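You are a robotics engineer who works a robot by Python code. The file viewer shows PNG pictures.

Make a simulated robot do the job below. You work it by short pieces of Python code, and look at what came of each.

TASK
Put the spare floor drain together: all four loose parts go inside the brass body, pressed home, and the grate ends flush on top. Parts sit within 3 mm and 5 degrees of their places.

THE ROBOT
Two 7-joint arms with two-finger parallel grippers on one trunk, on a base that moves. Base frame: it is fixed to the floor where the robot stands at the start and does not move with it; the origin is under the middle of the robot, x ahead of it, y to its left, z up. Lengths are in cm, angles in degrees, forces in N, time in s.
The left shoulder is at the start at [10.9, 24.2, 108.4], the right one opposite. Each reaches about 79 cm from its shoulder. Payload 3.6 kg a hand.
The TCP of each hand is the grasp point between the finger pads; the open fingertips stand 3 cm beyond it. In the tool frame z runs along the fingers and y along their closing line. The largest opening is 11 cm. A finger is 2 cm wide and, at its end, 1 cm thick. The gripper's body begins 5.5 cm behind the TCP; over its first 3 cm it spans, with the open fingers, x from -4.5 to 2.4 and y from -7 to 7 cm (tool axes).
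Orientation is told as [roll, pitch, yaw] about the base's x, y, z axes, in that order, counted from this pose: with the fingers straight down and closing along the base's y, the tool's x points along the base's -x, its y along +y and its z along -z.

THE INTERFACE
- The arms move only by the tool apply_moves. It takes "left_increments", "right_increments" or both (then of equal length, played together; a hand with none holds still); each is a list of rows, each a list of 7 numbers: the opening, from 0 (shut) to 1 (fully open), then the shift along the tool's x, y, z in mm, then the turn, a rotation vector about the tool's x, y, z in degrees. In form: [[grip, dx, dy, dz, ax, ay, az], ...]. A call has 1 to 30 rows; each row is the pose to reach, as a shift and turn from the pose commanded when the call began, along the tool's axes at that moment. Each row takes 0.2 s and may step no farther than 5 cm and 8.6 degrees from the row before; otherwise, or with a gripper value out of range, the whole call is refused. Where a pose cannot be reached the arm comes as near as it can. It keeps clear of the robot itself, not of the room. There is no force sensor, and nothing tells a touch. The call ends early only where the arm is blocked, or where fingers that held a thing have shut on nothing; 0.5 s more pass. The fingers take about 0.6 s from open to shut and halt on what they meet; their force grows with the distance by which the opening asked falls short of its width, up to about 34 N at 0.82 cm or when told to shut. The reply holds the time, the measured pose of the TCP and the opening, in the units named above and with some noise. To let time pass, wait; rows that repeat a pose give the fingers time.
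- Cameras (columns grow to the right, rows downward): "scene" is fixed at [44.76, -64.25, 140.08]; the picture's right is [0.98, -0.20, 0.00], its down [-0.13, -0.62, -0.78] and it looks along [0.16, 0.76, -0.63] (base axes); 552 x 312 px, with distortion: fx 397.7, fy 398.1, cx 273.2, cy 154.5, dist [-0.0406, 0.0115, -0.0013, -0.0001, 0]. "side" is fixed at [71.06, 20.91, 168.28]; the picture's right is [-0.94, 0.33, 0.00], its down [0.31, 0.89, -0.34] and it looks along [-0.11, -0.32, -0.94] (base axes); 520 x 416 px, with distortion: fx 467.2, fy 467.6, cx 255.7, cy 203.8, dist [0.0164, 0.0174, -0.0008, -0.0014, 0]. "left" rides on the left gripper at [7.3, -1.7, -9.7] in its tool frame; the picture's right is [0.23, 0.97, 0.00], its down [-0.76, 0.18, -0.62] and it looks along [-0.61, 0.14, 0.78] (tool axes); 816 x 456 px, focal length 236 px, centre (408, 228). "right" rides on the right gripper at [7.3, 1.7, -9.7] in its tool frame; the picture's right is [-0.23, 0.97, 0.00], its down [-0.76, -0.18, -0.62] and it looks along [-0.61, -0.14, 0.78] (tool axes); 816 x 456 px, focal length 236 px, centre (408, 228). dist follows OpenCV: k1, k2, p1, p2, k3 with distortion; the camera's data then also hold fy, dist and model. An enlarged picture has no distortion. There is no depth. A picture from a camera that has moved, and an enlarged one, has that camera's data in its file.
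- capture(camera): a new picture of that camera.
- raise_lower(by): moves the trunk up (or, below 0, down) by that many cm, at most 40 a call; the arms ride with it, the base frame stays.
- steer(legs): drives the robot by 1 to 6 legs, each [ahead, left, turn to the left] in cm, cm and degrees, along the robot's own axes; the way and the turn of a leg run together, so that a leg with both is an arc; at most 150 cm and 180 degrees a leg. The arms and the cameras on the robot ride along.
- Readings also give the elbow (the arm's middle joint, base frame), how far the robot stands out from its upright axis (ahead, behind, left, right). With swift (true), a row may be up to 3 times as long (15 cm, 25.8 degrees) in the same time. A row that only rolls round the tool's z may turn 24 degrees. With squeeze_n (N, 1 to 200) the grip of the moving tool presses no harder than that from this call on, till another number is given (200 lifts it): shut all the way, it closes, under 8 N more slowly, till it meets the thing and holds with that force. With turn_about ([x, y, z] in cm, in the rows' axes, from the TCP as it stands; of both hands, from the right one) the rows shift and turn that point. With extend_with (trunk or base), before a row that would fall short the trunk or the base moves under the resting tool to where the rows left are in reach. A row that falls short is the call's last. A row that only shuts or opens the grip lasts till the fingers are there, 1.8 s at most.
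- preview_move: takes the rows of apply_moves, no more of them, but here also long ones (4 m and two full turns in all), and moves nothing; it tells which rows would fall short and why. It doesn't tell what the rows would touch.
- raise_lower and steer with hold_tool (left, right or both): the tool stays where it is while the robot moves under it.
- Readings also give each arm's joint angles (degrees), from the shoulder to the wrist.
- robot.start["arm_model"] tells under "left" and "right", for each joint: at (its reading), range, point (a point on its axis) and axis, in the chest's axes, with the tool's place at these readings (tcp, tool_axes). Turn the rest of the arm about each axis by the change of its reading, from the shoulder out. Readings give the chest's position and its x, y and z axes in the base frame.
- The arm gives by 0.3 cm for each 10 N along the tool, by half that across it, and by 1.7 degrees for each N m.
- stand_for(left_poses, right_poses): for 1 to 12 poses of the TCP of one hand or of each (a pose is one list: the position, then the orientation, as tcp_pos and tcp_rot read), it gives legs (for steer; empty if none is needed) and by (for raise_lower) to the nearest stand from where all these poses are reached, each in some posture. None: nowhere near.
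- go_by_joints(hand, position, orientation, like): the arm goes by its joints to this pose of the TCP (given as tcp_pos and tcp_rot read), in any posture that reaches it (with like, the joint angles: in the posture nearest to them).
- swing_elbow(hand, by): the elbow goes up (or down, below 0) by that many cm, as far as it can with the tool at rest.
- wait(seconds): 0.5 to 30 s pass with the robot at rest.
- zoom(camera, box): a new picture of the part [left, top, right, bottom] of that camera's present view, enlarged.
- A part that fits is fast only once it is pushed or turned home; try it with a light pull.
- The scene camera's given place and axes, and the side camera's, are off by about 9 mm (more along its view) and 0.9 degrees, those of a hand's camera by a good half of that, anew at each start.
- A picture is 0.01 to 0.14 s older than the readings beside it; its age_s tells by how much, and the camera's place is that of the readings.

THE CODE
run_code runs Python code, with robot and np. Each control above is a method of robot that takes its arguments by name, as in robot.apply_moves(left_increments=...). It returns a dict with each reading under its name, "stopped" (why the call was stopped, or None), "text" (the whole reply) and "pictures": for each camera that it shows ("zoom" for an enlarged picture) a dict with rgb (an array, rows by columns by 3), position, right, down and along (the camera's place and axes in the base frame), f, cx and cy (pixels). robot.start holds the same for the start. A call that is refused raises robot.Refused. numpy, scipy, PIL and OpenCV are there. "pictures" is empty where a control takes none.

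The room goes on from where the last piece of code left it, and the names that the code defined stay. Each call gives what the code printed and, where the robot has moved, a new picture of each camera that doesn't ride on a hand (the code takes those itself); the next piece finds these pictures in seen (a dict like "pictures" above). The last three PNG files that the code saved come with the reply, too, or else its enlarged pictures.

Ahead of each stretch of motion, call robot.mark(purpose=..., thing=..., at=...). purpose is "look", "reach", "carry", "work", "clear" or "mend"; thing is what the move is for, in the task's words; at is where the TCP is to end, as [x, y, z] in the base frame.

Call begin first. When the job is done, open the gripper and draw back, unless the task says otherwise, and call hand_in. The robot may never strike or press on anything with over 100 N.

Request:
begin()

```text
The code runs in /workdir/runs/start0.
clock: 0.0
left_tcp_pos: [41.13, 16.77, 108.62]
left_tcp_rot: [0.0, 0.2, 0.2]
left_grip_width: 11.0
left_joint angles: [142.5, 43.5, -96.5, 116.7, 163.0, -117.5, 112.8]
left_elbow: [30.48, 43.72, 123.52]
right_tcp_pos: [38.2, -15.41, 103.25]
right_tcp_rot: [0.0, 0.1, 0.0]
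right_grip_width: 10.99
right_joint angles: [128.1, 43.7, -86.2, 127.5, -103.3, 117.2, -133.8]
right_elbow: [33.21, -43.68, 118.39]
trunk travel left (down, up): [-20.2, 56.1]
robot x, y, heading: [0.17, -0.1, -0.2]
stands out: [46.7, 27.0, 50.0, 50.0]
chest position: [8.98, 0.03, 108.94]
chest axes: [[0.9683, 0.0, -0.2497], [0.0, 1.0, 0.0], [0.2497, 0.0, 0.9683]]
at 0 s; pictures: scene, side
```

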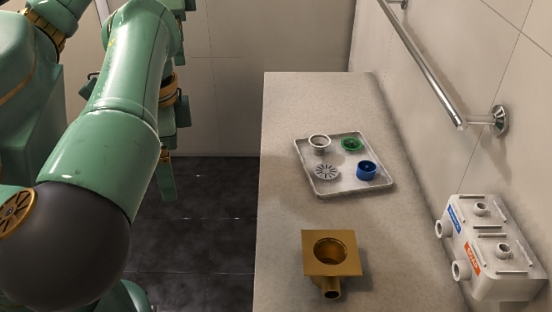

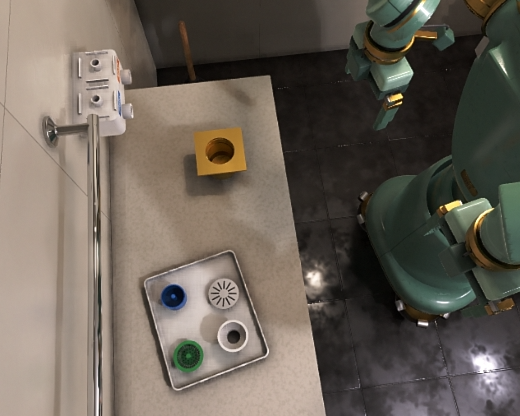

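```python
from PIL import Image
print(robot.start.keys())
print(robot.start['text'])
for k,v in robot.start['pictures'].items():
    print(k,{a:b for a,b in v.items() if a!='rgb'})
def sv(p,name):
    Image.fromarray(p['rgb']).save(name)
z1=robot.zoom(camera='side',box=[135,240,285,400])['pictures']['zoom']
z2=robot.zoom(camera='scene',box=[285,120,405,205])['pictures']['zoom']
z3=robot.zoom(camera='scene',box=[280,220,390,310])['pictures']['zoom']
for z in (z1,z2,z3): print(z['rgb'].shape,{a:b for a,b in z.items() if a!='rgb'})
sv(z1,'a.png');sv(z2,'b.png');sv(z3,'c.png')
```

```text
dict_keys(['stopped', 'text', 'clock', 'left_tcp_pos', 'left_tcp_rot', 'left_grip_width', 'left_joint angles', 'left_elbow', 'right_tcp_pos', 'right_tcp_rot', 'right_grip_width', 'right_joint angles', 'right_elbow', 'trunk travel left (down, up)', 'robot x, y, heading', 'stands out', 'chest position', 'chest axes', 'pictures', 'arm_model'])
clock: 0.0
left_tcp_pos: [41.13, 16.77, 108.62]
left_tcp_rot: [0.0, 0.2, 0.2]
left_grip_width: 11.0
left_joint angles: [142.5, 43.5, -96.5, 116.7, 163.0, -117.5, 112.8]
left_elbow: [30.48, 43.72, 123.52]
right_tcp_pos: [38.2, -15.41, 103.25]
right_tcp_rot: [0.0, 0.1, 0.0]
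right_grip_width: 10.99
right_joint angles: [128.1, 43.7, -86.2, 127.5, -103.3, 117.2, -133.8]
right_elbow: [33.21, -43.68, 118.39]
trunk travel left (down, up): [-20.2, 56.1]
robot x, y, heading: [0.17, -0.1, -0.2]
stands out: [46.7, 27.0, 50.0, 50.0]
chest position: [8.98, 0.03, 108.94]
chest axes: [[0.9683, 0.0, -0.2497], [0.0, 1.0, 0.0], [0.2497, 0.0, 0.9683]]
scene {'position': array([ 44.76, -64.25, 140.08]), 'right': array([ 0.9796, -0.2007,  0.    ]), 'down': array([-0.1264, -0.6167, -0.777 ]), 'along': array([ 0.156 ,  0.7612, -0.6295]), 'f': 397.7, 'cx': 273.2, 'cy': 154.5, 'fy': 398.1, 'dist': array([-0.0406,  0.0115, -0.0013, -0.0001,  0.    ]), 'model': 'radial', 'age_s': 0.016}
right {'position': array([ 30.98, -13.43, 113.14]), 'right': array([2.263e-01, 9.740e-01, 3.000e-04]), 'down': array([ 0.7627, -0.1774,  0.622 ]), 'along': array([ 0.606 , -0.1405, -0.783 ]), 'f': 235.6, 'cx': 408.0, 'cy': 228.0, 'age_s': 0.046}
left {'position': array([ 33.95,  15.09, 118.35]), 'right': array([-2.271e-01,  9.738e-01,  7.000e-04]), 'down': array([0.7627, 0.1774, 0.6219]), 'along': array([ 0.6055,  0.1418, -0.7831]), 'f': 235.6, 'cx': 408.0, 'cy': 228.0, 'age_s': 0.031}
side {'position': array([ 71.06,  20.91, 168.28]), 'right': array([-0.9434,  0.3316,  0.    ]), 'down': array([ 0.3124,  0.8886, -0.3358]), 'along': array([-0.1114, -0.3168, -0.9419]), 'f': 467.2, 'cx': 255.7, 'cy': 203.8, 'fy': 467.6, 'dist': array([ 0.0164,  0.0174, -0.0008, -0.0014,  0.    ]), 'model': 'radial', 'age_s': 0.044}
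(417, 520, 3) {'position': array([ 71.06,  20.91, 168.28]), 'right': array([-0.9434,  0.3316,  0.    ]), 'down': array([ 0.3124,  0.8886, -0.3358]), 'along': array([-0.1114, -0.3168, -0.9419]), 'f': 1223.2, 'cx': 379.1, 'cy': -94.8, 'age_s': 0.044}
(315, 552, 3) {'position': array([ 44.76, -64.25, 140.08]), 'right': array([ 0.9796, -0.2007,  0.    ]), 'down': array([-0.1264, -0.6167, -0.777 ]), 'along': array([ 0.156 ,  0.7612, -0.6295]), 'f': 1466.3, 'cx': 9.8, 'cy': 127.2, 'age_s': 0.016}
(315, 552, 3) {'position': array([ 44.76, -64.25, 140.08]), 'right': array([ 0.9796, -0.2007,  0.    ]), 'down': array([-0.1264, -0.6167, -0.777 ]), 'along': array([ 0.156 ,  0.7612, -0.6295]), 'f': 1366.0, 'cx': 61.6, 'cy': -225.3, 'age_s': 0.016}
at 0 s; pictures: a.png, b.png, c.png
```

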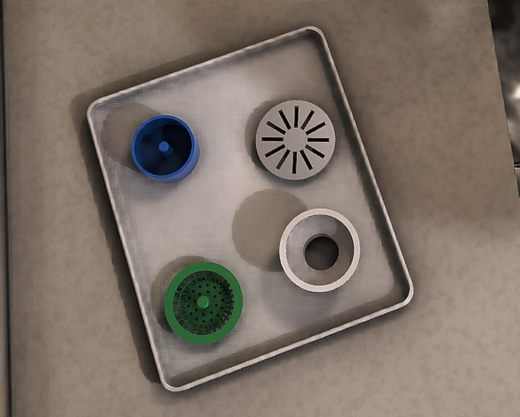

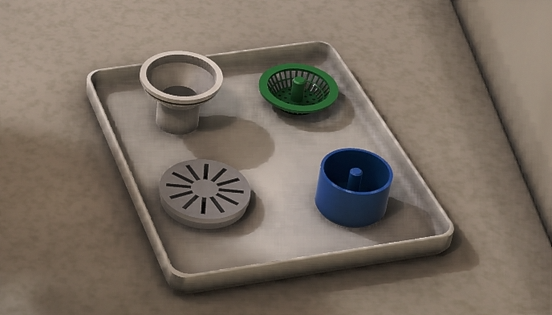

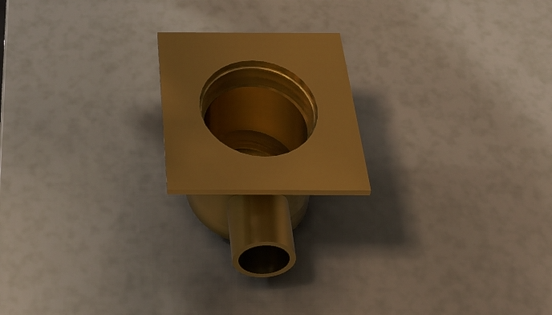

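```python
Z={}
def zm(cam,c,hw,name=None):
    W,H={'side':(520,416),'scene':(552,312)}.get(cam,(816,456))
    hh=hw*H/W
    p=robot.zoom(camera=cam,box=[c[0]-hw,c[1]-hh,c[0]+hw,c[1]+hh])['pictures']['zoom']
    if name: Z[name]=p
    return p
def tile(ps,name,cols=2,s=1):
    ims=[Image.fromarray(p['rgb']) for p in ps]
    ims=[i.resize((int(i.width*s),int(i.height*s)),Image.LANCZOS) for i in ims]
    w=max(i.width for i in ims);h=max(i.height for i in ims)
    rows=(len(ims)+cols-1)//cols
    o=Image.new('RGB',(w*cols,h*rows))
    for k,i in enumerate(ims): o.paste(i,((k%cols)*w,(k//cols)*h))
    o.save(name)
ps=[zm('side',c,26,'side_'+n) for n,c in [('blue',(174,297)),('grate',(224,294)),('green',(188,356)),('white',(233,336))]]
tile(ps,'a.png')
ps=[zm('scene',c,28,'scene_'+n) for n,c in [('blue',(367,170)),('grate',(327,172)),('green',(352,145)),('white',(320,144))]]
tile(ps,'b.png')
ps=[zm('side',(220,152),36,'side_body'),zm('scene',(331,262),68,'scene_body'),zm('side',(220,152),22,'side_body2'),zm('scene',(331,251),28,'scene_body2')]
tile(ps,'c.png')
for k,z in Z.items(): print(k,z['rgb'].shape,z['f'],z['cx'],z['cy'])
```

```text
side_blue (417, 520, 3) 4681.1 1076.9 -723.4
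side_grate (417, 520, 3) 4673.7 576.5 -692.5
side_green (417, 520, 3) 4681.1 935.6 -1312.1
side_white (417, 520, 3) 4673.7 486.3 -1111.1
scene_blue (315, 552, 3) 3889.0 -644.5 4.6
scene_grate (315, 552, 3) 3912.2 -254.3 -15.2
scene_green (315, 552, 3) 3900.6 -498.8 250.2
scene_white (315, 552, 3) 3912.2 -185.2 260.0
side_body (417, 520, 3) 3378.7 517.5 582.4
scene_body (315, 552, 3) 1597.8 41.2 -277.8
side_body2 (417, 520, 3) 5528.3 681.9 820.2
scene_body2 (315, 552, 3) 3889.0 -292.1 -790.2
at 0 s; pictures: a.png, b.png, c.png
```

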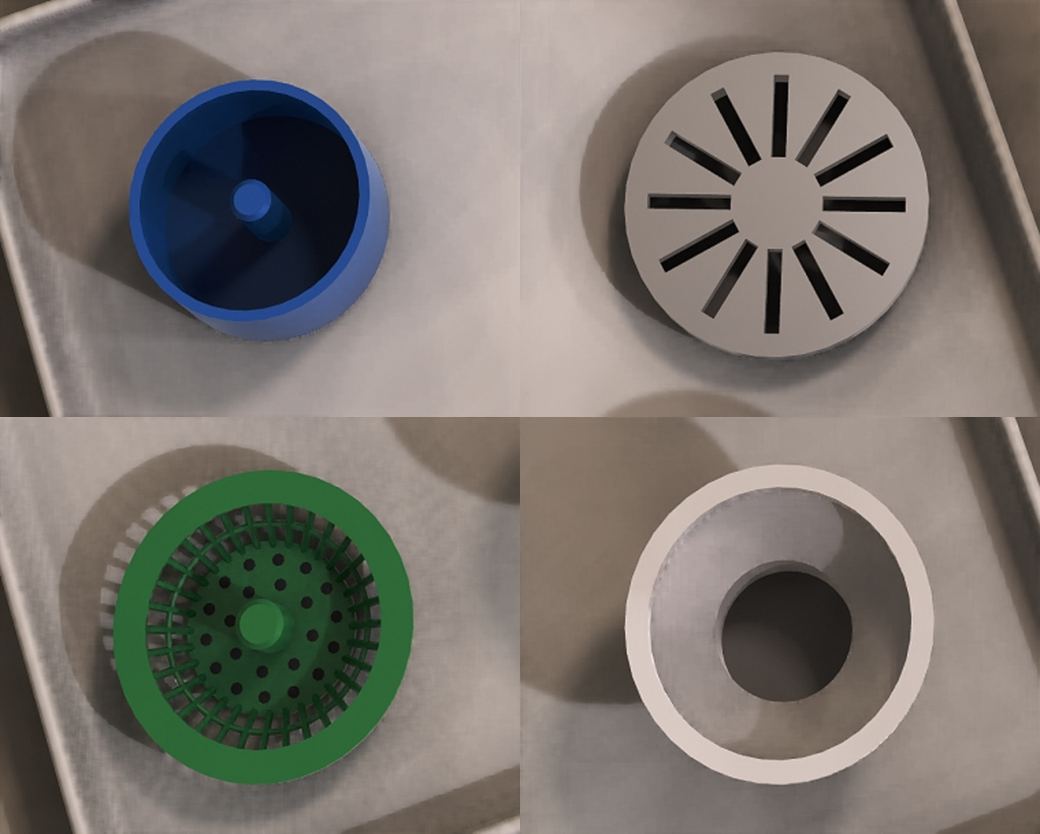

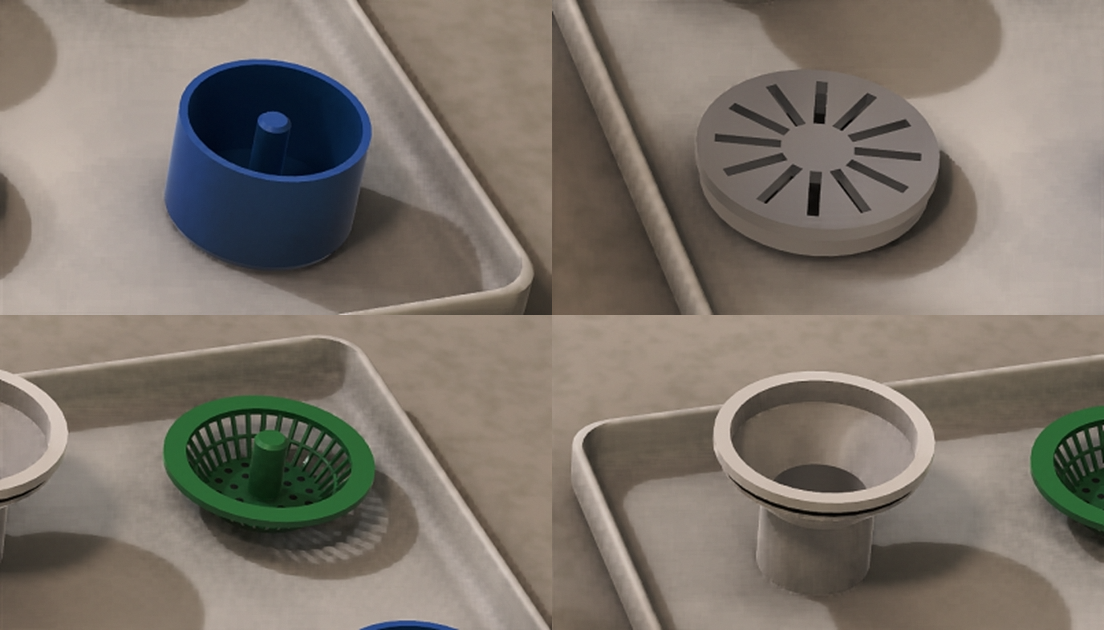

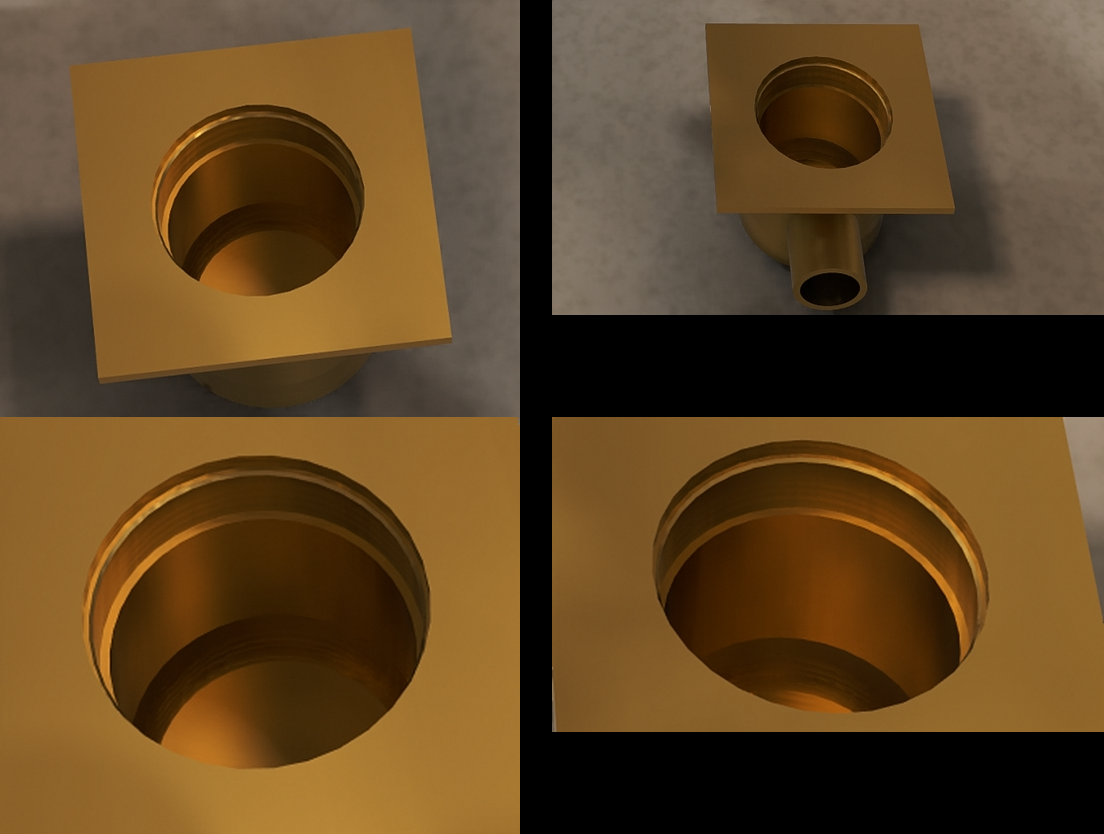

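```python
L0=robot.capture(camera='left');R0=robot.capture(camera='right')
print(L0['text'])
sv(L0['pictures']['left'],'a.png');sv(R0['pictures']['right'],'b.png')
print(robot.start['arm_model'])
```

```text
taken
{'left': {'at': [142.5, 43.48, -96.53, 116.72, 162.97, -117.46, 112.81], 'range': [[-66.0, 170.0], [-23.0, 147.0], [-147.0, 147.0], [2.0, 144.0], [-164.0, 164.0], [-164.0, 164.0], [-172.0, 172.0]], 'point': [[1.93, 17.37, 0.01], [1.93, 24.17, 0.01], [6.06, 30.61, 5.41], [17.18, 43.54, 19.37], [21.33, 35.6, 23.0], [26.29, 16.93, 26.21], [27.66, 16.93, 20.88]], 'axis': [[0.0, -1.0, 0.0], [-0.7937, 0.0, 0.6082], [-0.4414, -0.688, -0.576], [0.741, 0.0826, -0.6664], [-0.2536, 0.9533, -0.1639], [-0.898, 0.3348, 0.2854], [-0.2493, -0.0002, 0.9684]], 'slides': [False, False, False, False, False, False, False], 'tcp': [31.03, 16.93, 7.81], 'tool_axes': [[-0.9684, -0.0009, -0.2493], [-0.0009, 1.0, -0.0001], [0.2493, 0.0002, -0.9684]]}, 'right': {'at': [128.11, 43.74, -86.18, 127.49, -103.32, 117.15, -133.77], 'range': [[-66.0, 170.0], [-23.0, 147.0], [-147.0, 147.0], [2.0, 144.0], [-164.0, 164.0], [-164.0, 164.0], [-172.0, 172.0]], 'point': [[1.93, -17.37, 0.01], [1.93, -24.17, 0.01], [7.25, -30.64, 4.19], [21.12, -43.64, 15.33], [23.8, -34.81, 18.21], [24.82, -15.37, 20.32], [26.19, -15.37, 15.0]], 'axis': [[0.0, -1.0, 0.0], [0.6177, 0.0, -0.7864], [0.5682, -0.6914, 0.4463], [-0.6525, -0.0481, 0.7563], [0.052, 0.9928, 0.108], [-0.4809, 0.5987, -0.6406], [0.2494, -0.0004, -0.9684]], 'slides': [False, False, False, False, False, False, False], 'tcp': [29.56, -15.38, 1.92], 'tool_axes': [[-0.9684, -0.0003, -0.2494], [-0.0002, 1.0, -0.0005], [0.2494, -0.0004, -0.9684]]}}
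at 0 s; pictures: a.png, b.png
```

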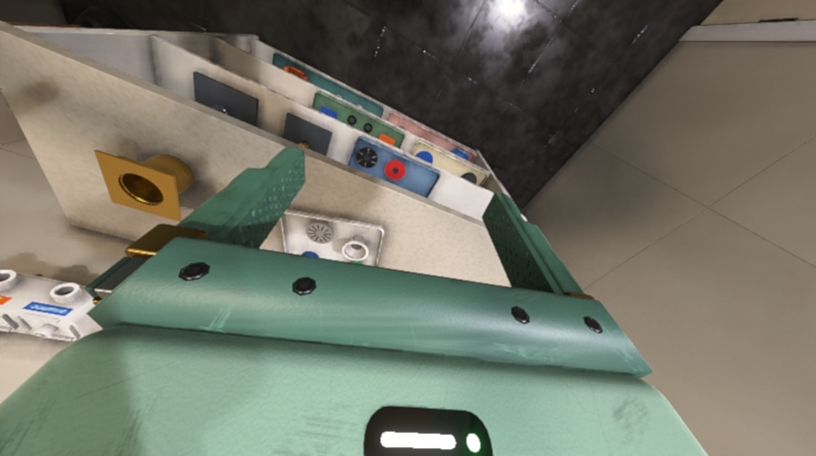

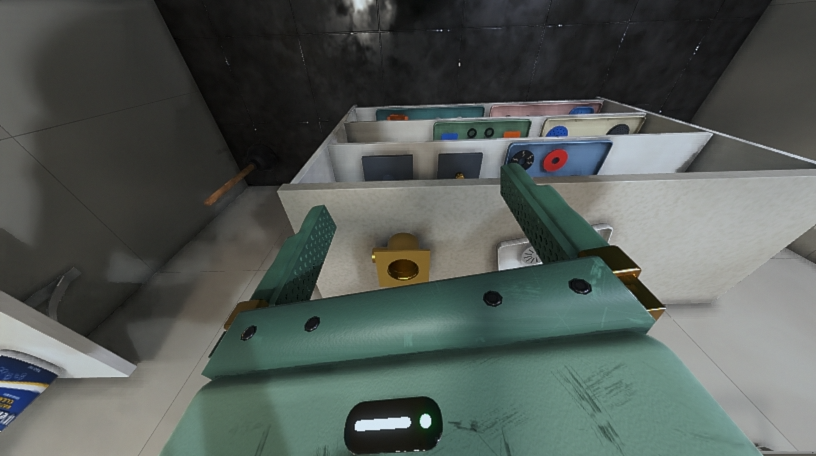

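```python
ps=[zm('left',(142,185),70,'left_body'),zm('right',(402,260),60,'right_body')]
tile(ps,'a.png',cols=1)
ps=[zm('left',(333,238),62,'left_tray'),zm('right',(555,248),70,'right_tray')]
tile(ps,'b.png',cols=1)
for k,z in Z.items(): print(k,z['rgb'].shape,z['f'],z['cx'],z['cy'])
```

```text
side_blue (417, 520, 3) 4681.1 1076.9 -723.4
side_grate (417, 520, 3) 4673.7 576.5 -692.5
side_green (417, 520, 3) 4681.1 935.6 -1312.1
side_white (417, 520, 3) 4673.7 486.3 -1111.1
scene_blue (315, 552, 3) 3889.0 -644.5 4.6
scene_grate (315, 552, 3) 3912.2 -254.3 -15.2
scene_green (315, 552, 3) 3900.6 -498.8 250.2
scene_white (315, 552, 3) 3912.2 -185.2 260.0
side_body (417, 520, 3) 3378.7 517.5 582.4
scene_body (315, 552, 3) 1597.8 41.2 -277.8
side_body2 (417, 520, 3) 5528.3 681.9 820.2
scene_body2 (315, 552, 3) 3889.0 -292.1 -790.2
left_body (456, 816, 3) 1373.5 1958.4 478.6
right_body (456, 816, 3) 1602.4 448.8 10.4
left_tray (456, 816, 3) 1550.7 901.5 162.2
right_tray (456, 816, 3) 1373.5 -448.8 111.4
at 0 s; pictures: a.png, b.png
```

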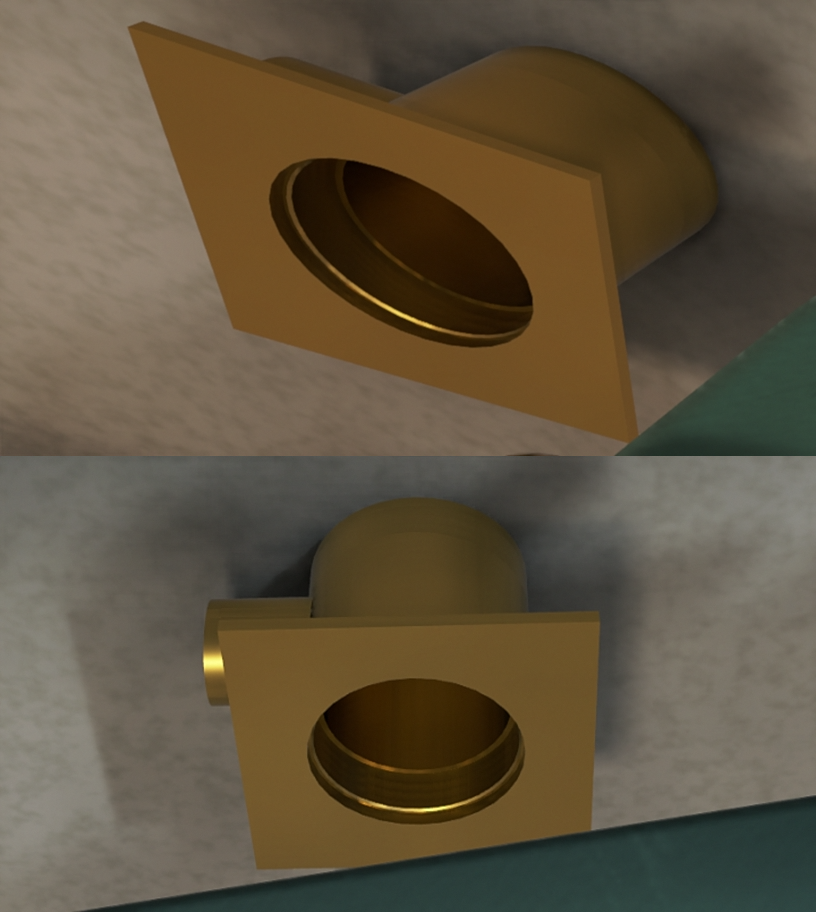

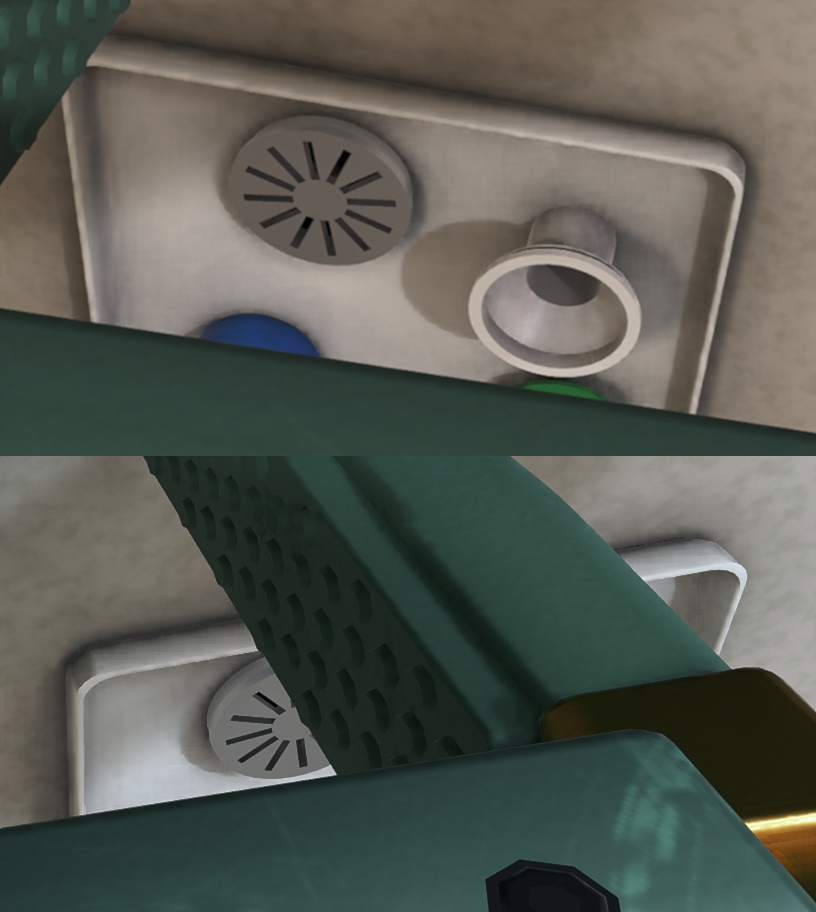

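```python
import cv2
from scipy.spatial.transform import Rotation as Rot
from scipy.optimize import least_squares
from scipy import ndimage as ndi
for k,z in Z.items(): z['cam']=k.split('_')[0]
CORR={c:np.zeros(6) for c in ['side','scene','left','right']}
def camRT(p,corr=None):
    corr=CORR if corr is None else corr
    R=np.array([p['right'],p['down'],p['along']]).T
    u,s,vt=np.linalg.svd(R);R=u@vt
    c=corr[p['cam']]
    return R@Rot.from_rotvec(np.radians(c[3:])).as_matrix(), np.array(p['position'])+R@c[:3]
def proj(p,X,corr=None):
    R,t=camRT(p,corr);Y=(np.atleast_2d(X)-t)@R
    return np.c_[p['f']*Y[:,0]/Y[:,2]+p['cx'],p['f']*Y[:,1]/Y[:,2]+p['cy']]
def ray(p,uv,corr=None):
    R,t=camRT(p,corr);uv=np.atleast_2d(uv).astype(float)
    d=np.c_[(uv[:,0]-p['cx'])/p['f'],(uv[:,1]-p['cy'])/p['f'],np.ones(len(uv))]@R.T
    return t,d/np.linalg.norm(d,axis=1)[:,None]
def onz(p,uv,z,corr=None):
    t,d=ray(p,uv,corr);return t+d*((z-t[2])/d[:,2])[:,None]
def tri(obs,corr=None):
    A=np.zeros((3,3));b=np.zeros(3);L=[]
    for n,uv in obs:
        t,d=ray(Z[n],uv,corr);d=d[0];M=np.eye(3)-np.outer(d,d);A+=M;b+=M@t;L.append((M,t))
    X=np.linalg.solve(A,b);return X,[round(float(np.linalg.norm(M@(X-t))),2) for M,t in L]
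PTS={
'A':[('side_body',(411,28)),('scene_body',(165,208)),('left_body',(128,26)),('right_body',(219,174))],
'B':[('side_body',(452,338)),('scene_body',(153.5,24)),('left_body',(591,182)),('right_body',(599.5,168))],
'C':[('side_body',(99,378)),('scene_body',(367,25)),('left_body',(629,441))],
'D':[('side_body',(70,66)),('scene_body',(402.5,208.5)),('left_body',(234,328)),('right_body',(257,412))],
'grate':[('side_grate',(257,203)),('scene_grate',(266,147)),('left_tray',(319,200))],
'white':[('side_white',(259.5,207)),('scene_white',(272.5,124)),('left_tray',(554.5,312))],
'blue':[('side_blue',(249.5,200)),('scene_blue',(275.5,120))],
'bluepost':[('side_blue',(251,200)),('scene_blue',(274,121))],
'green':[('side_green',(263,209.5)),('scene_green',(269.5,142))],
'greenpost':[('side_green',(260,206)),('scene_green',(271,124))],
}
np.set_printoptions(precision=2,suppress=True)
for k,o in PTS.items(): print(k,*tri(o))
```

```text
A [ 57.77 -26.4   82.74] [1.52, 0.75, 1.64, 0.73]
B [ 59.89 -16.7   82.7 ] [1.38, 0.74, 1.48, 0.71]
C [ 69.48 -19.07  82.46] [1.54, 0.33, 1.42]
D [ 67.42 -28.43  82.83] [1.52, 0.78, 1.64, 0.75]
grate [72.13  4.27 76.45] [1.18, 0.35, 1.14]
white [72.94 12.84 79.19] [1.0, 0.37, 0.99]
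blue [81.7   2.8  77.17] [0.07, 0.07]
bluepost [81.67  2.8  77.14] [0.07, 0.07]
green [82.18 14.23 75.5 ] [0.02, 0.02]
greenpost [82.13 14.2  76.14] [0.02, 0.02]
at 0 s; pictures: none, as the robot has not moved
```

```python
ps=[zm('side',(390,95),55,'side_rhand'),zm('side',(460,228),45,'side_lhand'),zm('scene',(170,160),80,'scene_hands'),zm('side',(105,92),60,'side_box')]
tile(ps,'a.png')
ps=[zm('left',(270,190),100,'left_f1'),zm('left',(520,235),100,'left_f2')]
tile(ps,'b.png',cols=1)
ps=[zm('right',(300,245),100,'right_f1'),zm('right',(540,205),100,'right_f2')]
tile(ps,'c.png',cols=1)
for k,z in Z.items(): z['cam']=k.split('_')[0]
```

```text
at 0 s; pictures: a.png, b.png, c.png
```

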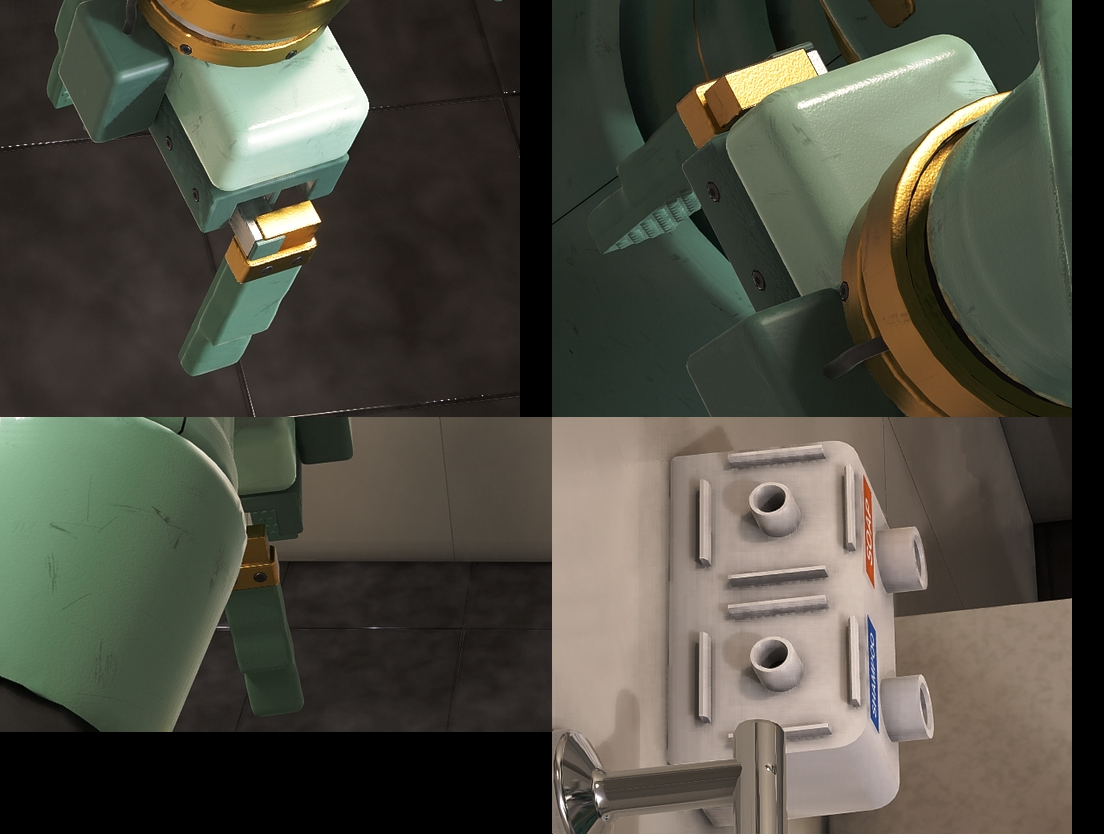

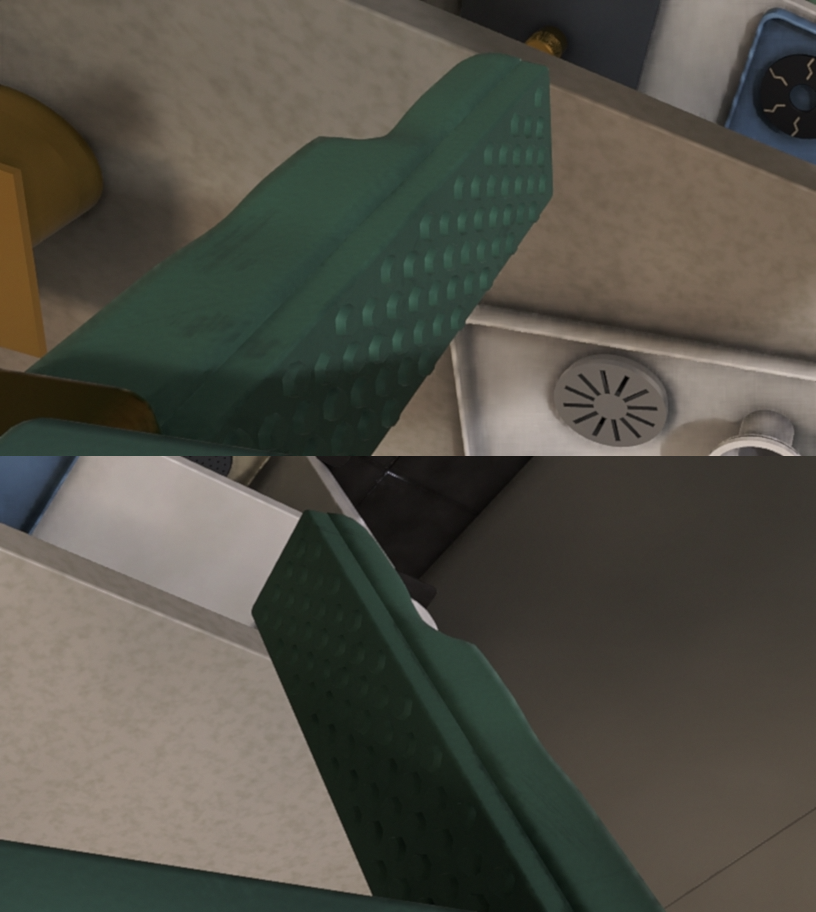

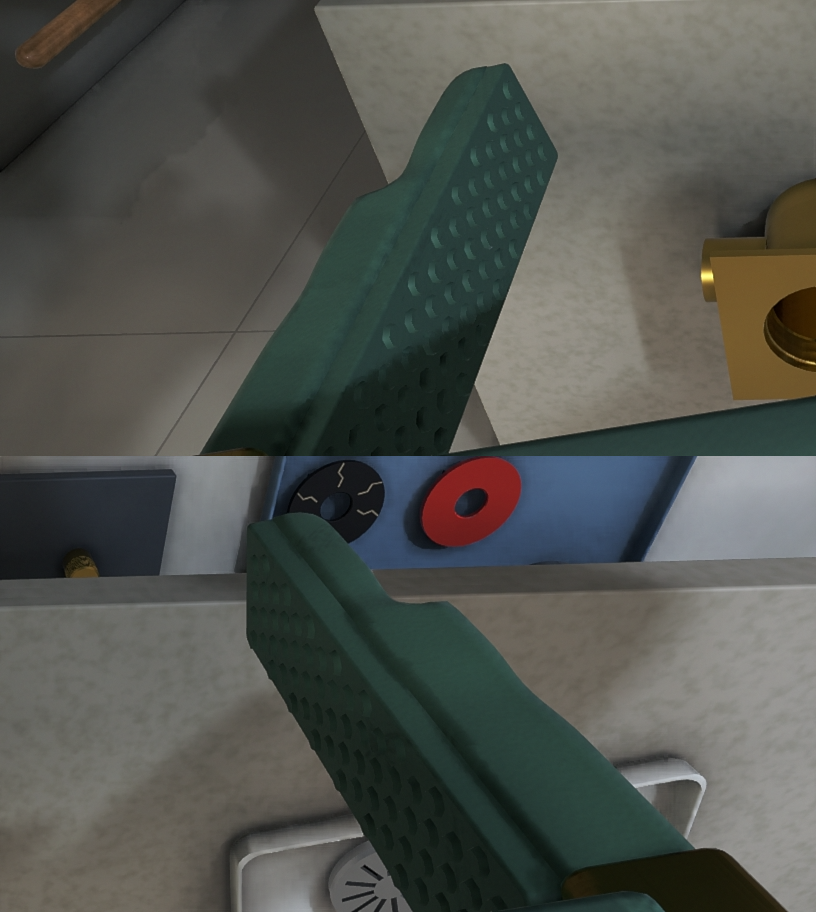

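```python
ps=[zm('side',(270,78),25,'side_cc1'),zm('scene',(266,74),25,'scene_cc2'),zm('scene',(482,240),66,'scene_box'),zm('side',(425,375),50,'side_floor')]
tile(ps,'a.png')
ps=[zm('left',(385,162),50,'left_shelf'),zm('right',(545,158),50,'right_shelf')]
tile(ps,'b.png',cols=1)
ps=[zm('left',(60,300),60,'left_box'),zm('right',(285,190),40,'right_cc1')]
tile(ps,'c.png',cols=1)
for k,z in Z.items(): z['cam']=k.split('_')[0]
```

```text
at 0 s; pictures: a.png, b.png, c.png
```

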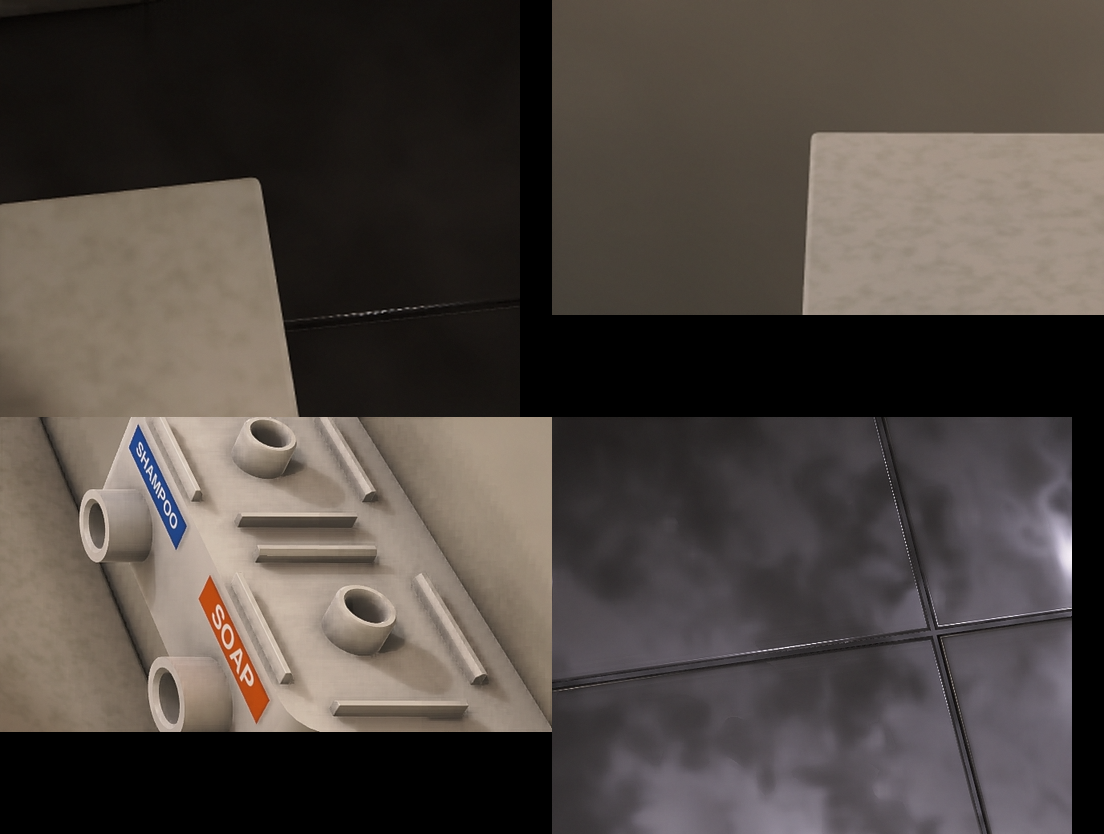

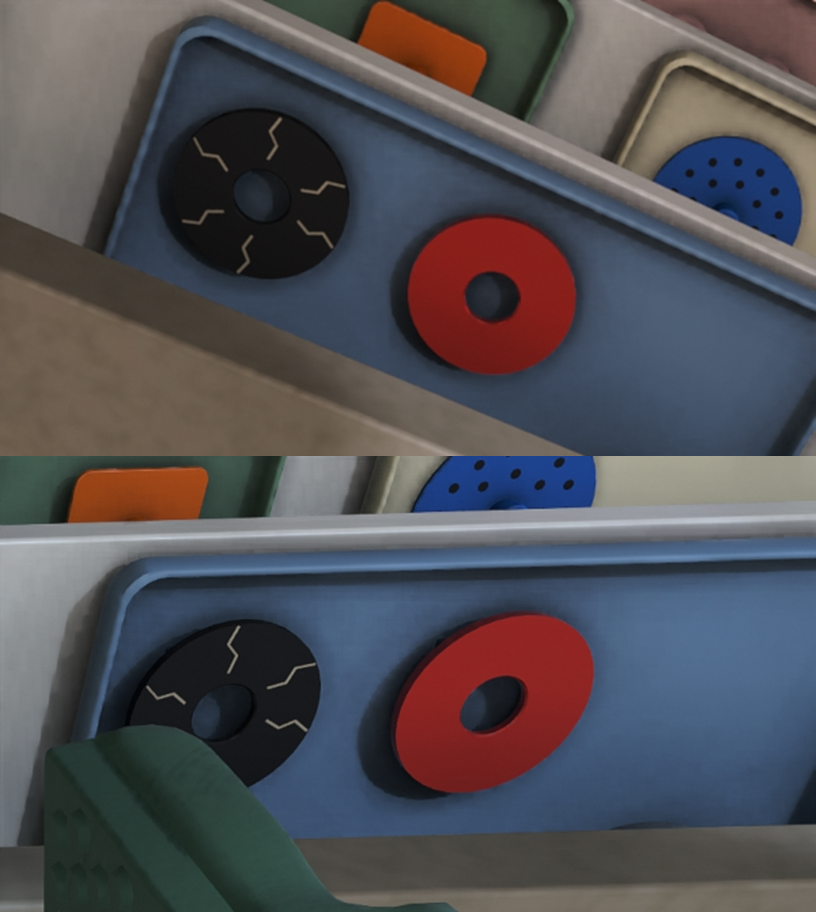

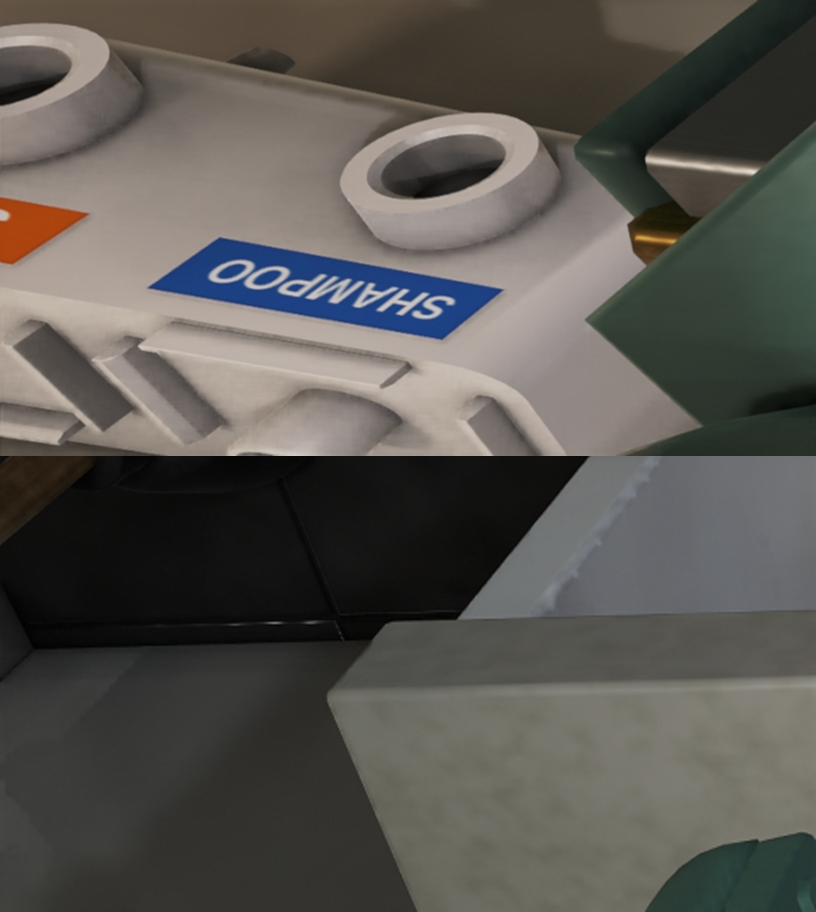

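```python
for k,z in Z.items():
    if z['cam'] in('left','right'): print(k,z['position'],np.array(z['along'])*100)
def circ(c,r,th): return np.c_[c[0]+r*np.cos(th),c[1]+r*np.sin(th),np.full(len(th),c[2])]
def edges(p,c,r,w,th,sig=0.8):
    im=ndi.gaussian_filter(p['rgb'].astype(float),(sig,sig,0))
    uv=proj(p,circ(c,r,th));uv2=proj(p,circ(c,r,th+1e-3));t=uv2-uv;t/=np.linalg.norm(t,axis=1)[:,None];n=np.c_[t[:,1],-t[:,0]]
    s=np.arange(-w-1,w+1.01,0.25);out=[]
    H,W=im.shape[:2]
    for a,b in zip(uv,n):
        q=a+s[:,None]*b
        if q.min()<1 or q[:,0].max()>W-2 or q[:,1].max()>H-2: continue
        v=np.stack([ndi.map_coordinates(im[...,k],[q[:,1],q[:,0]],order=1) for k in range(3)],1)
        g=np.linalg.norm(v[4:]-v[:-4],axis=1);i=g.argmax()
        if i in(0,len(g)-1) or g[i]<2.5: continue
        lo,hi=max(0,i-3),min(len(g),i+4);ww=np.maximum(g[lo:hi]-0.7*g[i],0)
        out.append(a+b*(s[2:-2][lo:hi]@ww/ww.sum()))
    return np.array(out)
def cres(p,E,c,r,corr=None):
    X=onz(p,E,c[2],corr);th=np.arctan2(X[:,1]-c[1],X[:,0]-c[0])
    uv=proj(p,circ(c,r,th),corr);t=proj(p,circ(c,r,th+1e-3),corr)-uv;t/=np.linalg.norm(t,axis=1)[:,None]
    return (E-uv)[:,0]*t[:,1]-(E-uv)[:,1]*t[:,0]
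def fitc(p,pts=None,z=None,c=None,r=None,ws=(4,2.5,2),arc=(0,360)):
    th=np.radians(np.linspace(arc[0],arc[1],90,endpoint=False))
    if pts is not None:
        X=onz(p,np.array(pts),z);A=np.c_[2*X[:,:2],np.ones(len(X))];s=np.linalg.lstsq(A,(X[:,:2]**2).sum(1),rcond=None)[0]
        c=np.r_[s[:2],z];r=np.sqrt(s[2]+s[0]**2+s[1]**2)
    for w in ws:
        E=edges(p,c,r,w,th)
        s=least_squares(lambda v:cres(p,E,np.r_[v[:2],c[2]],v[2]),np.r_[c[:2],r],loss='cauchy',f_scale=0.7)
        c=np.r_[s.x[:2],c[2]];r=s.x[2]
    k=abs(s.fun)<1.3
    return E[k],c,r,(int(k.sum()),round(float(s.fun[k].std()),2))
CIR={}
def addc(name,img,**kw):
    E,c,r,q=fitc(Z[img],**kw);CIR.setdefault(name,{})[img]=E;print(name,img,c,round(r,3),q)
addc('blue','side_blue',pts=[(129,207),(255,80),(370,192),(245,320)],z=77.2)
addc('blue','scene_blue',pts=[(179,110),(262,59),(372,130),(290,182)],z=77.2)
addc('green','side_green',pts=[(113,215),(270,53),(413,202),(255,366)],z=75.5)
addc('green','scene_green',pts=[(164,135),(262,80),(375,150),(278,206)],z=75.5)
addc('white','side_white',pts=[(105,208),(260,47),(414,206),(260,367)],z=79.2)
addc('white','scene_white',pts=[(162,120),(268,56),(383,127),(277,189)],z=79.2)
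addc('white','left_tray',pts=[(469,305),(548,250),(641,322),(562,377)],z=79.2)
addc('grate','side_grate',pts=[(105,205),(260,52),(409,200),(255,355)],z=76)
addc('grate','scene_grate',pts=[(144,142),(262,69),(388,153),(272,229)],z=76)
addc('grate','left_tray',pts=[(228,190),(305,128),(409,210),(335,265)],z=76)
addc('body','side_body',pts=[(152,203),(260,104),(364,195),(255,296)],z=82.7)
addc('body','side_body2',pts=[(83,200),(260,38),(431,185),(250,352)],z=82.7)
addc('body','scene_body2',pts=[(101,140),(250,23),(437,175),(290,296)],z=82.7)
addc('body','left_body',pts=[(270,205),(330,158),(533,300),(470,347)],z=82.7)
addc('body','right_body',pts=[(307,294),(415,222),(524,294),(416,368)],z=82.7)
addc('bluepost','side_blue',pts=[(236,200),(251,185),(266,200),(251,215)],z=77.2,ws=(2,1.5))
addc('greenpost','side_green',pts=[(241,206),(260,186),(279,206),(260,226)],z=76.2,ws=(2,1.5))
```

```text
left_body [ 33.95  15.09 118.35] [ 60.55  14.18 -78.31]
right_body [ 30.98 -13.43 113.14] [ 60.6  -14.05 -78.3 ]
left_tray [ 33.95  15.09 118.35] [ 60.55  14.18 -78.31]
right_tray [ 30.98 -13.43 113.14] [ 60.6  -14.05 -78.3 ]
left_f1 [ 33.95  15.09 118.35] [ 60.55  14.18 -78.31]
left_f2 [ 33.95  15.09 118.35] [ 60.55  14.18 -78.31]
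right_f1 [ 30.98 -13.43 113.14] [ 60.6  -14.05 -78.3 ]
right_f2 [ 30.98 -13.43 113.14] [ 60.6  -14.05 -78.3 ]
left_shelf [ 33.95  15.09 118.35] [ 60.55  14.18 -78.31]
right_shelf [ 30.98 -13.43 113.14] [ 60.6  -14.05 -78.3 ]
left_box [ 33.95  15.09 118.35] [ 60.55  14.18 -78.31]
right_cc1 [ 30.98 -13.43 113.14] [ 60.6  -14.05 -78.3 ]
blue side_blue [81.64  2.81 77.2 ] 2.316 (89, 0.25)
blue scene_blue [81.75  2.8  77.2 ] 2.337 (88, 0.3)
green side_green [82.15 14.21 75.5 ] 2.822 (90, 0.33)
green scene_green [82.17 14.24 75.5 ] 2.839 (84, 0.22)
white side_white [72.99 13.81 79.2 ] 2.838 (90, 0.25)
white scene_white [72.57 12.62 79.2 ] 2.84 (87, 0.2)
white left_tray [73.74 11.91 79.2 ] 2.976 (85, 0.3)
grate side_grate [72.26  5.39 76.  ] 2.982 (84, 0.45)
grate scene_grate [71.96  4.41 76.  ] 2.991 (87, 0.23)
grate left_tray [73.04  2.98 76.  ] 3.134 (67, 0.45)
body side_body [ 64.03 -21.05  82.7 ] 2.973 (77, 0.31)
body side_body2 [ 64.04 -21.05  82.7 ] 2.974 (81, 0.43)
body scene_body2 [ 63.43 -23.4   82.7 ] 3.008 (88, 0.34)
body left_body [ 63.76 -24.77  82.7 ] 3.152 (90, 0.44)
body right_body [ 64.45 -22.16  82.7 ] 3.073 (90, 0.26)
bluepost side_blue [81.63  2.81 77.2 ] 0.301 (82, 0.19)
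greenpost side_green [82.14 14.2  76.2 ] 0.353 (77, 0.18)
at 0 s; pictures: none, as the robot has not moved
```

```python
R_DOWN=np.diag([-1.,1,-1])
def rpy2R(rpy): return Rot.from_euler('xyz',rpy,degrees=True).as_matrix()@R_DOWN
def R2rpy(R): return Rot.from_matrix(R@R_DOWN).as_euler('xyz',degrees=True)
S0=robot.start
def toolcam(h,S,p):
    R=rpy2R(S[h+'_tcp_rot']);t=np.array(S[h+'_tcp_pos'])
    Rc=np.array([p['right'],p['down'],p['along']]).T
    return R.T@(p['position']-t),R.T@Rc
np.set_printoptions(precision=4)
for h in('left','right'): print(*toolcam(h,S0,S0['pictures'][h]))
np.set_printoptions(precision=2)
MOUNT={'left':(np.array([7.25,-1.7,-9.72]),np.array([[0.2265,0.974,0],[-0.7627,0.1774,-0.622],[-0.6058,0.1409,0.783]]).T),
       'right':(np.array([7.25,1.7,-9.72]),np.array([[-0.2265,0.974,0],[-0.7627,-0.1774,-0.622],[-0.6058,-0.1409,0.783]]).T)}
def toolpose(p):
    m,Rm=MOUNT[p['cam']];Rc=np.array([p['right'],p['down'],p['along']]).T
    R=Rc@Rm.T;u,s,vt=np.linalg.svd(R);R=u@vt
    return R,np.array(p['position'])-R@m
for h in('left','right'):
    R,t=toolpose(Z[h+'_body']);print(h,t,R2rpy(R),S0[h+'_tcp_pos'])
    ch=np.array(S0['chest axes']).T;print(' model',np.array(S0['chest position'])+ch@np.array(S0['arm_model'][h]['tcp']))
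FING=[('left_f1',1,-1,(548,66),11),('left_f1',-1,-1,(553,194),11),('left_f2',1,1,(304,54),11),('left_f2',-1,1,(251,155),11),
('right_f1',1,-1,(508,63),11),('right_f1',-1,-1,(559,155),11),('right_f2',1,1,(248,68),11),('right_f2',-1,1,(247,182),11)]
for n,sx,sy,uv,w in FING:
    p=Z[n];R,t=toolpose(p);o,d=ray(p,uv);o=R.T@(o-t);d=R.T@d[0]
    print(n,sx,sy,proj(p,t+R@[sx,sy*5.5,3]),uv,o+d*(sy*5.5-o[1])/d[1])
for h in('left','right'):
    R,t=toolpose(Z[h+'_body'])
    for n in('side_lhand','side_rhand','scene_hands'):
        print(h,n,proj(Z[n],np.array([t+R@[sx,sy*5.5,3] for sy in(-1,1) for sx in(1,-1)])).round(0).tolist())
```

```text
[ 7.2197 -1.6549 -9.7049] [[ 0.2237 -0.7611 -0.6087]
 [ 0.9746  0.1747  0.1397]
 [ 0.0001 -0.6246  0.781 ]]
[ 7.2373  1.98   -9.8774] [[-0.2263 -0.7616 -0.6074]
 [ 0.974  -0.1774 -0.1405]
 [-0.0007 -0.6233  0.7819]]
left [ 41.2   16.8  108.63] [0.04 0.02 0.03] [41.13, 16.77, 108.62]
 model [ 40.98  16.96 108.75]
right [ 38.23 -15.13 103.42] [ 0.02 -0.01  0.01] [38.2, -15.41, 103.25]
 model [ 38.08 -15.35 103.42]
left_f1 1 -1 [[598.64 105.17]] (548, 66) [ 2.27 -5.5   1.13]
left_f1 -1 -1 [[599.73 230.16]] (553, 194) [ 0.62 -5.5   1.12]
left_f2 1 1 [[315.63  77.78]] (304, 54) [1.03 5.5  3.67]
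left_f2 -1 1 [[260.73 178.79]] (251, 155) [-1.    5.5   3.67]
right_f1 1 -1 [[484.07  37.08]] (508, 63) [ 0.34 -5.5   3.27]
right_f1 -1 -1 [[538.97 138.09]] (559, 155) [-1.63 -5.5   3.32]
right_f2 1 1 [[241.86  43.97]] (248, 68) [0.77 5.5  2.72]
right_f2 -1 1 [[240.77 168.96]] (247, 182) [-1.05  5.5   2.69]
left side_lhand [[151.0, 187.0], [76.0, 213.0], [371.0, 621.0], [293.0, 651.0]]
left side_rhand [[501.0, 819.0], [440.0, 841.0], [681.0, 1174.0], [617.0, 1198.0]]
left scene_hands [[291.0, -195.0], [326.0, -198.0], [289.0, -269.0], [321.0, -272.0]]
right side_lhand [[-315.0, -761.0], [-377.0, -742.0], [-159.0, -455.0], [-223.0, -435.0]]
right side_rhand [[121.0, 46.0], [71.0, 61.0], [248.0, 295.0], [196.0, 312.0]]
right scene_hands [[247.0, 254.0], [295.0, 247.0], [250.0, 98.0], [292.0, 93.0]]
at 0 s; pictures: none, as the robot has not moved
```

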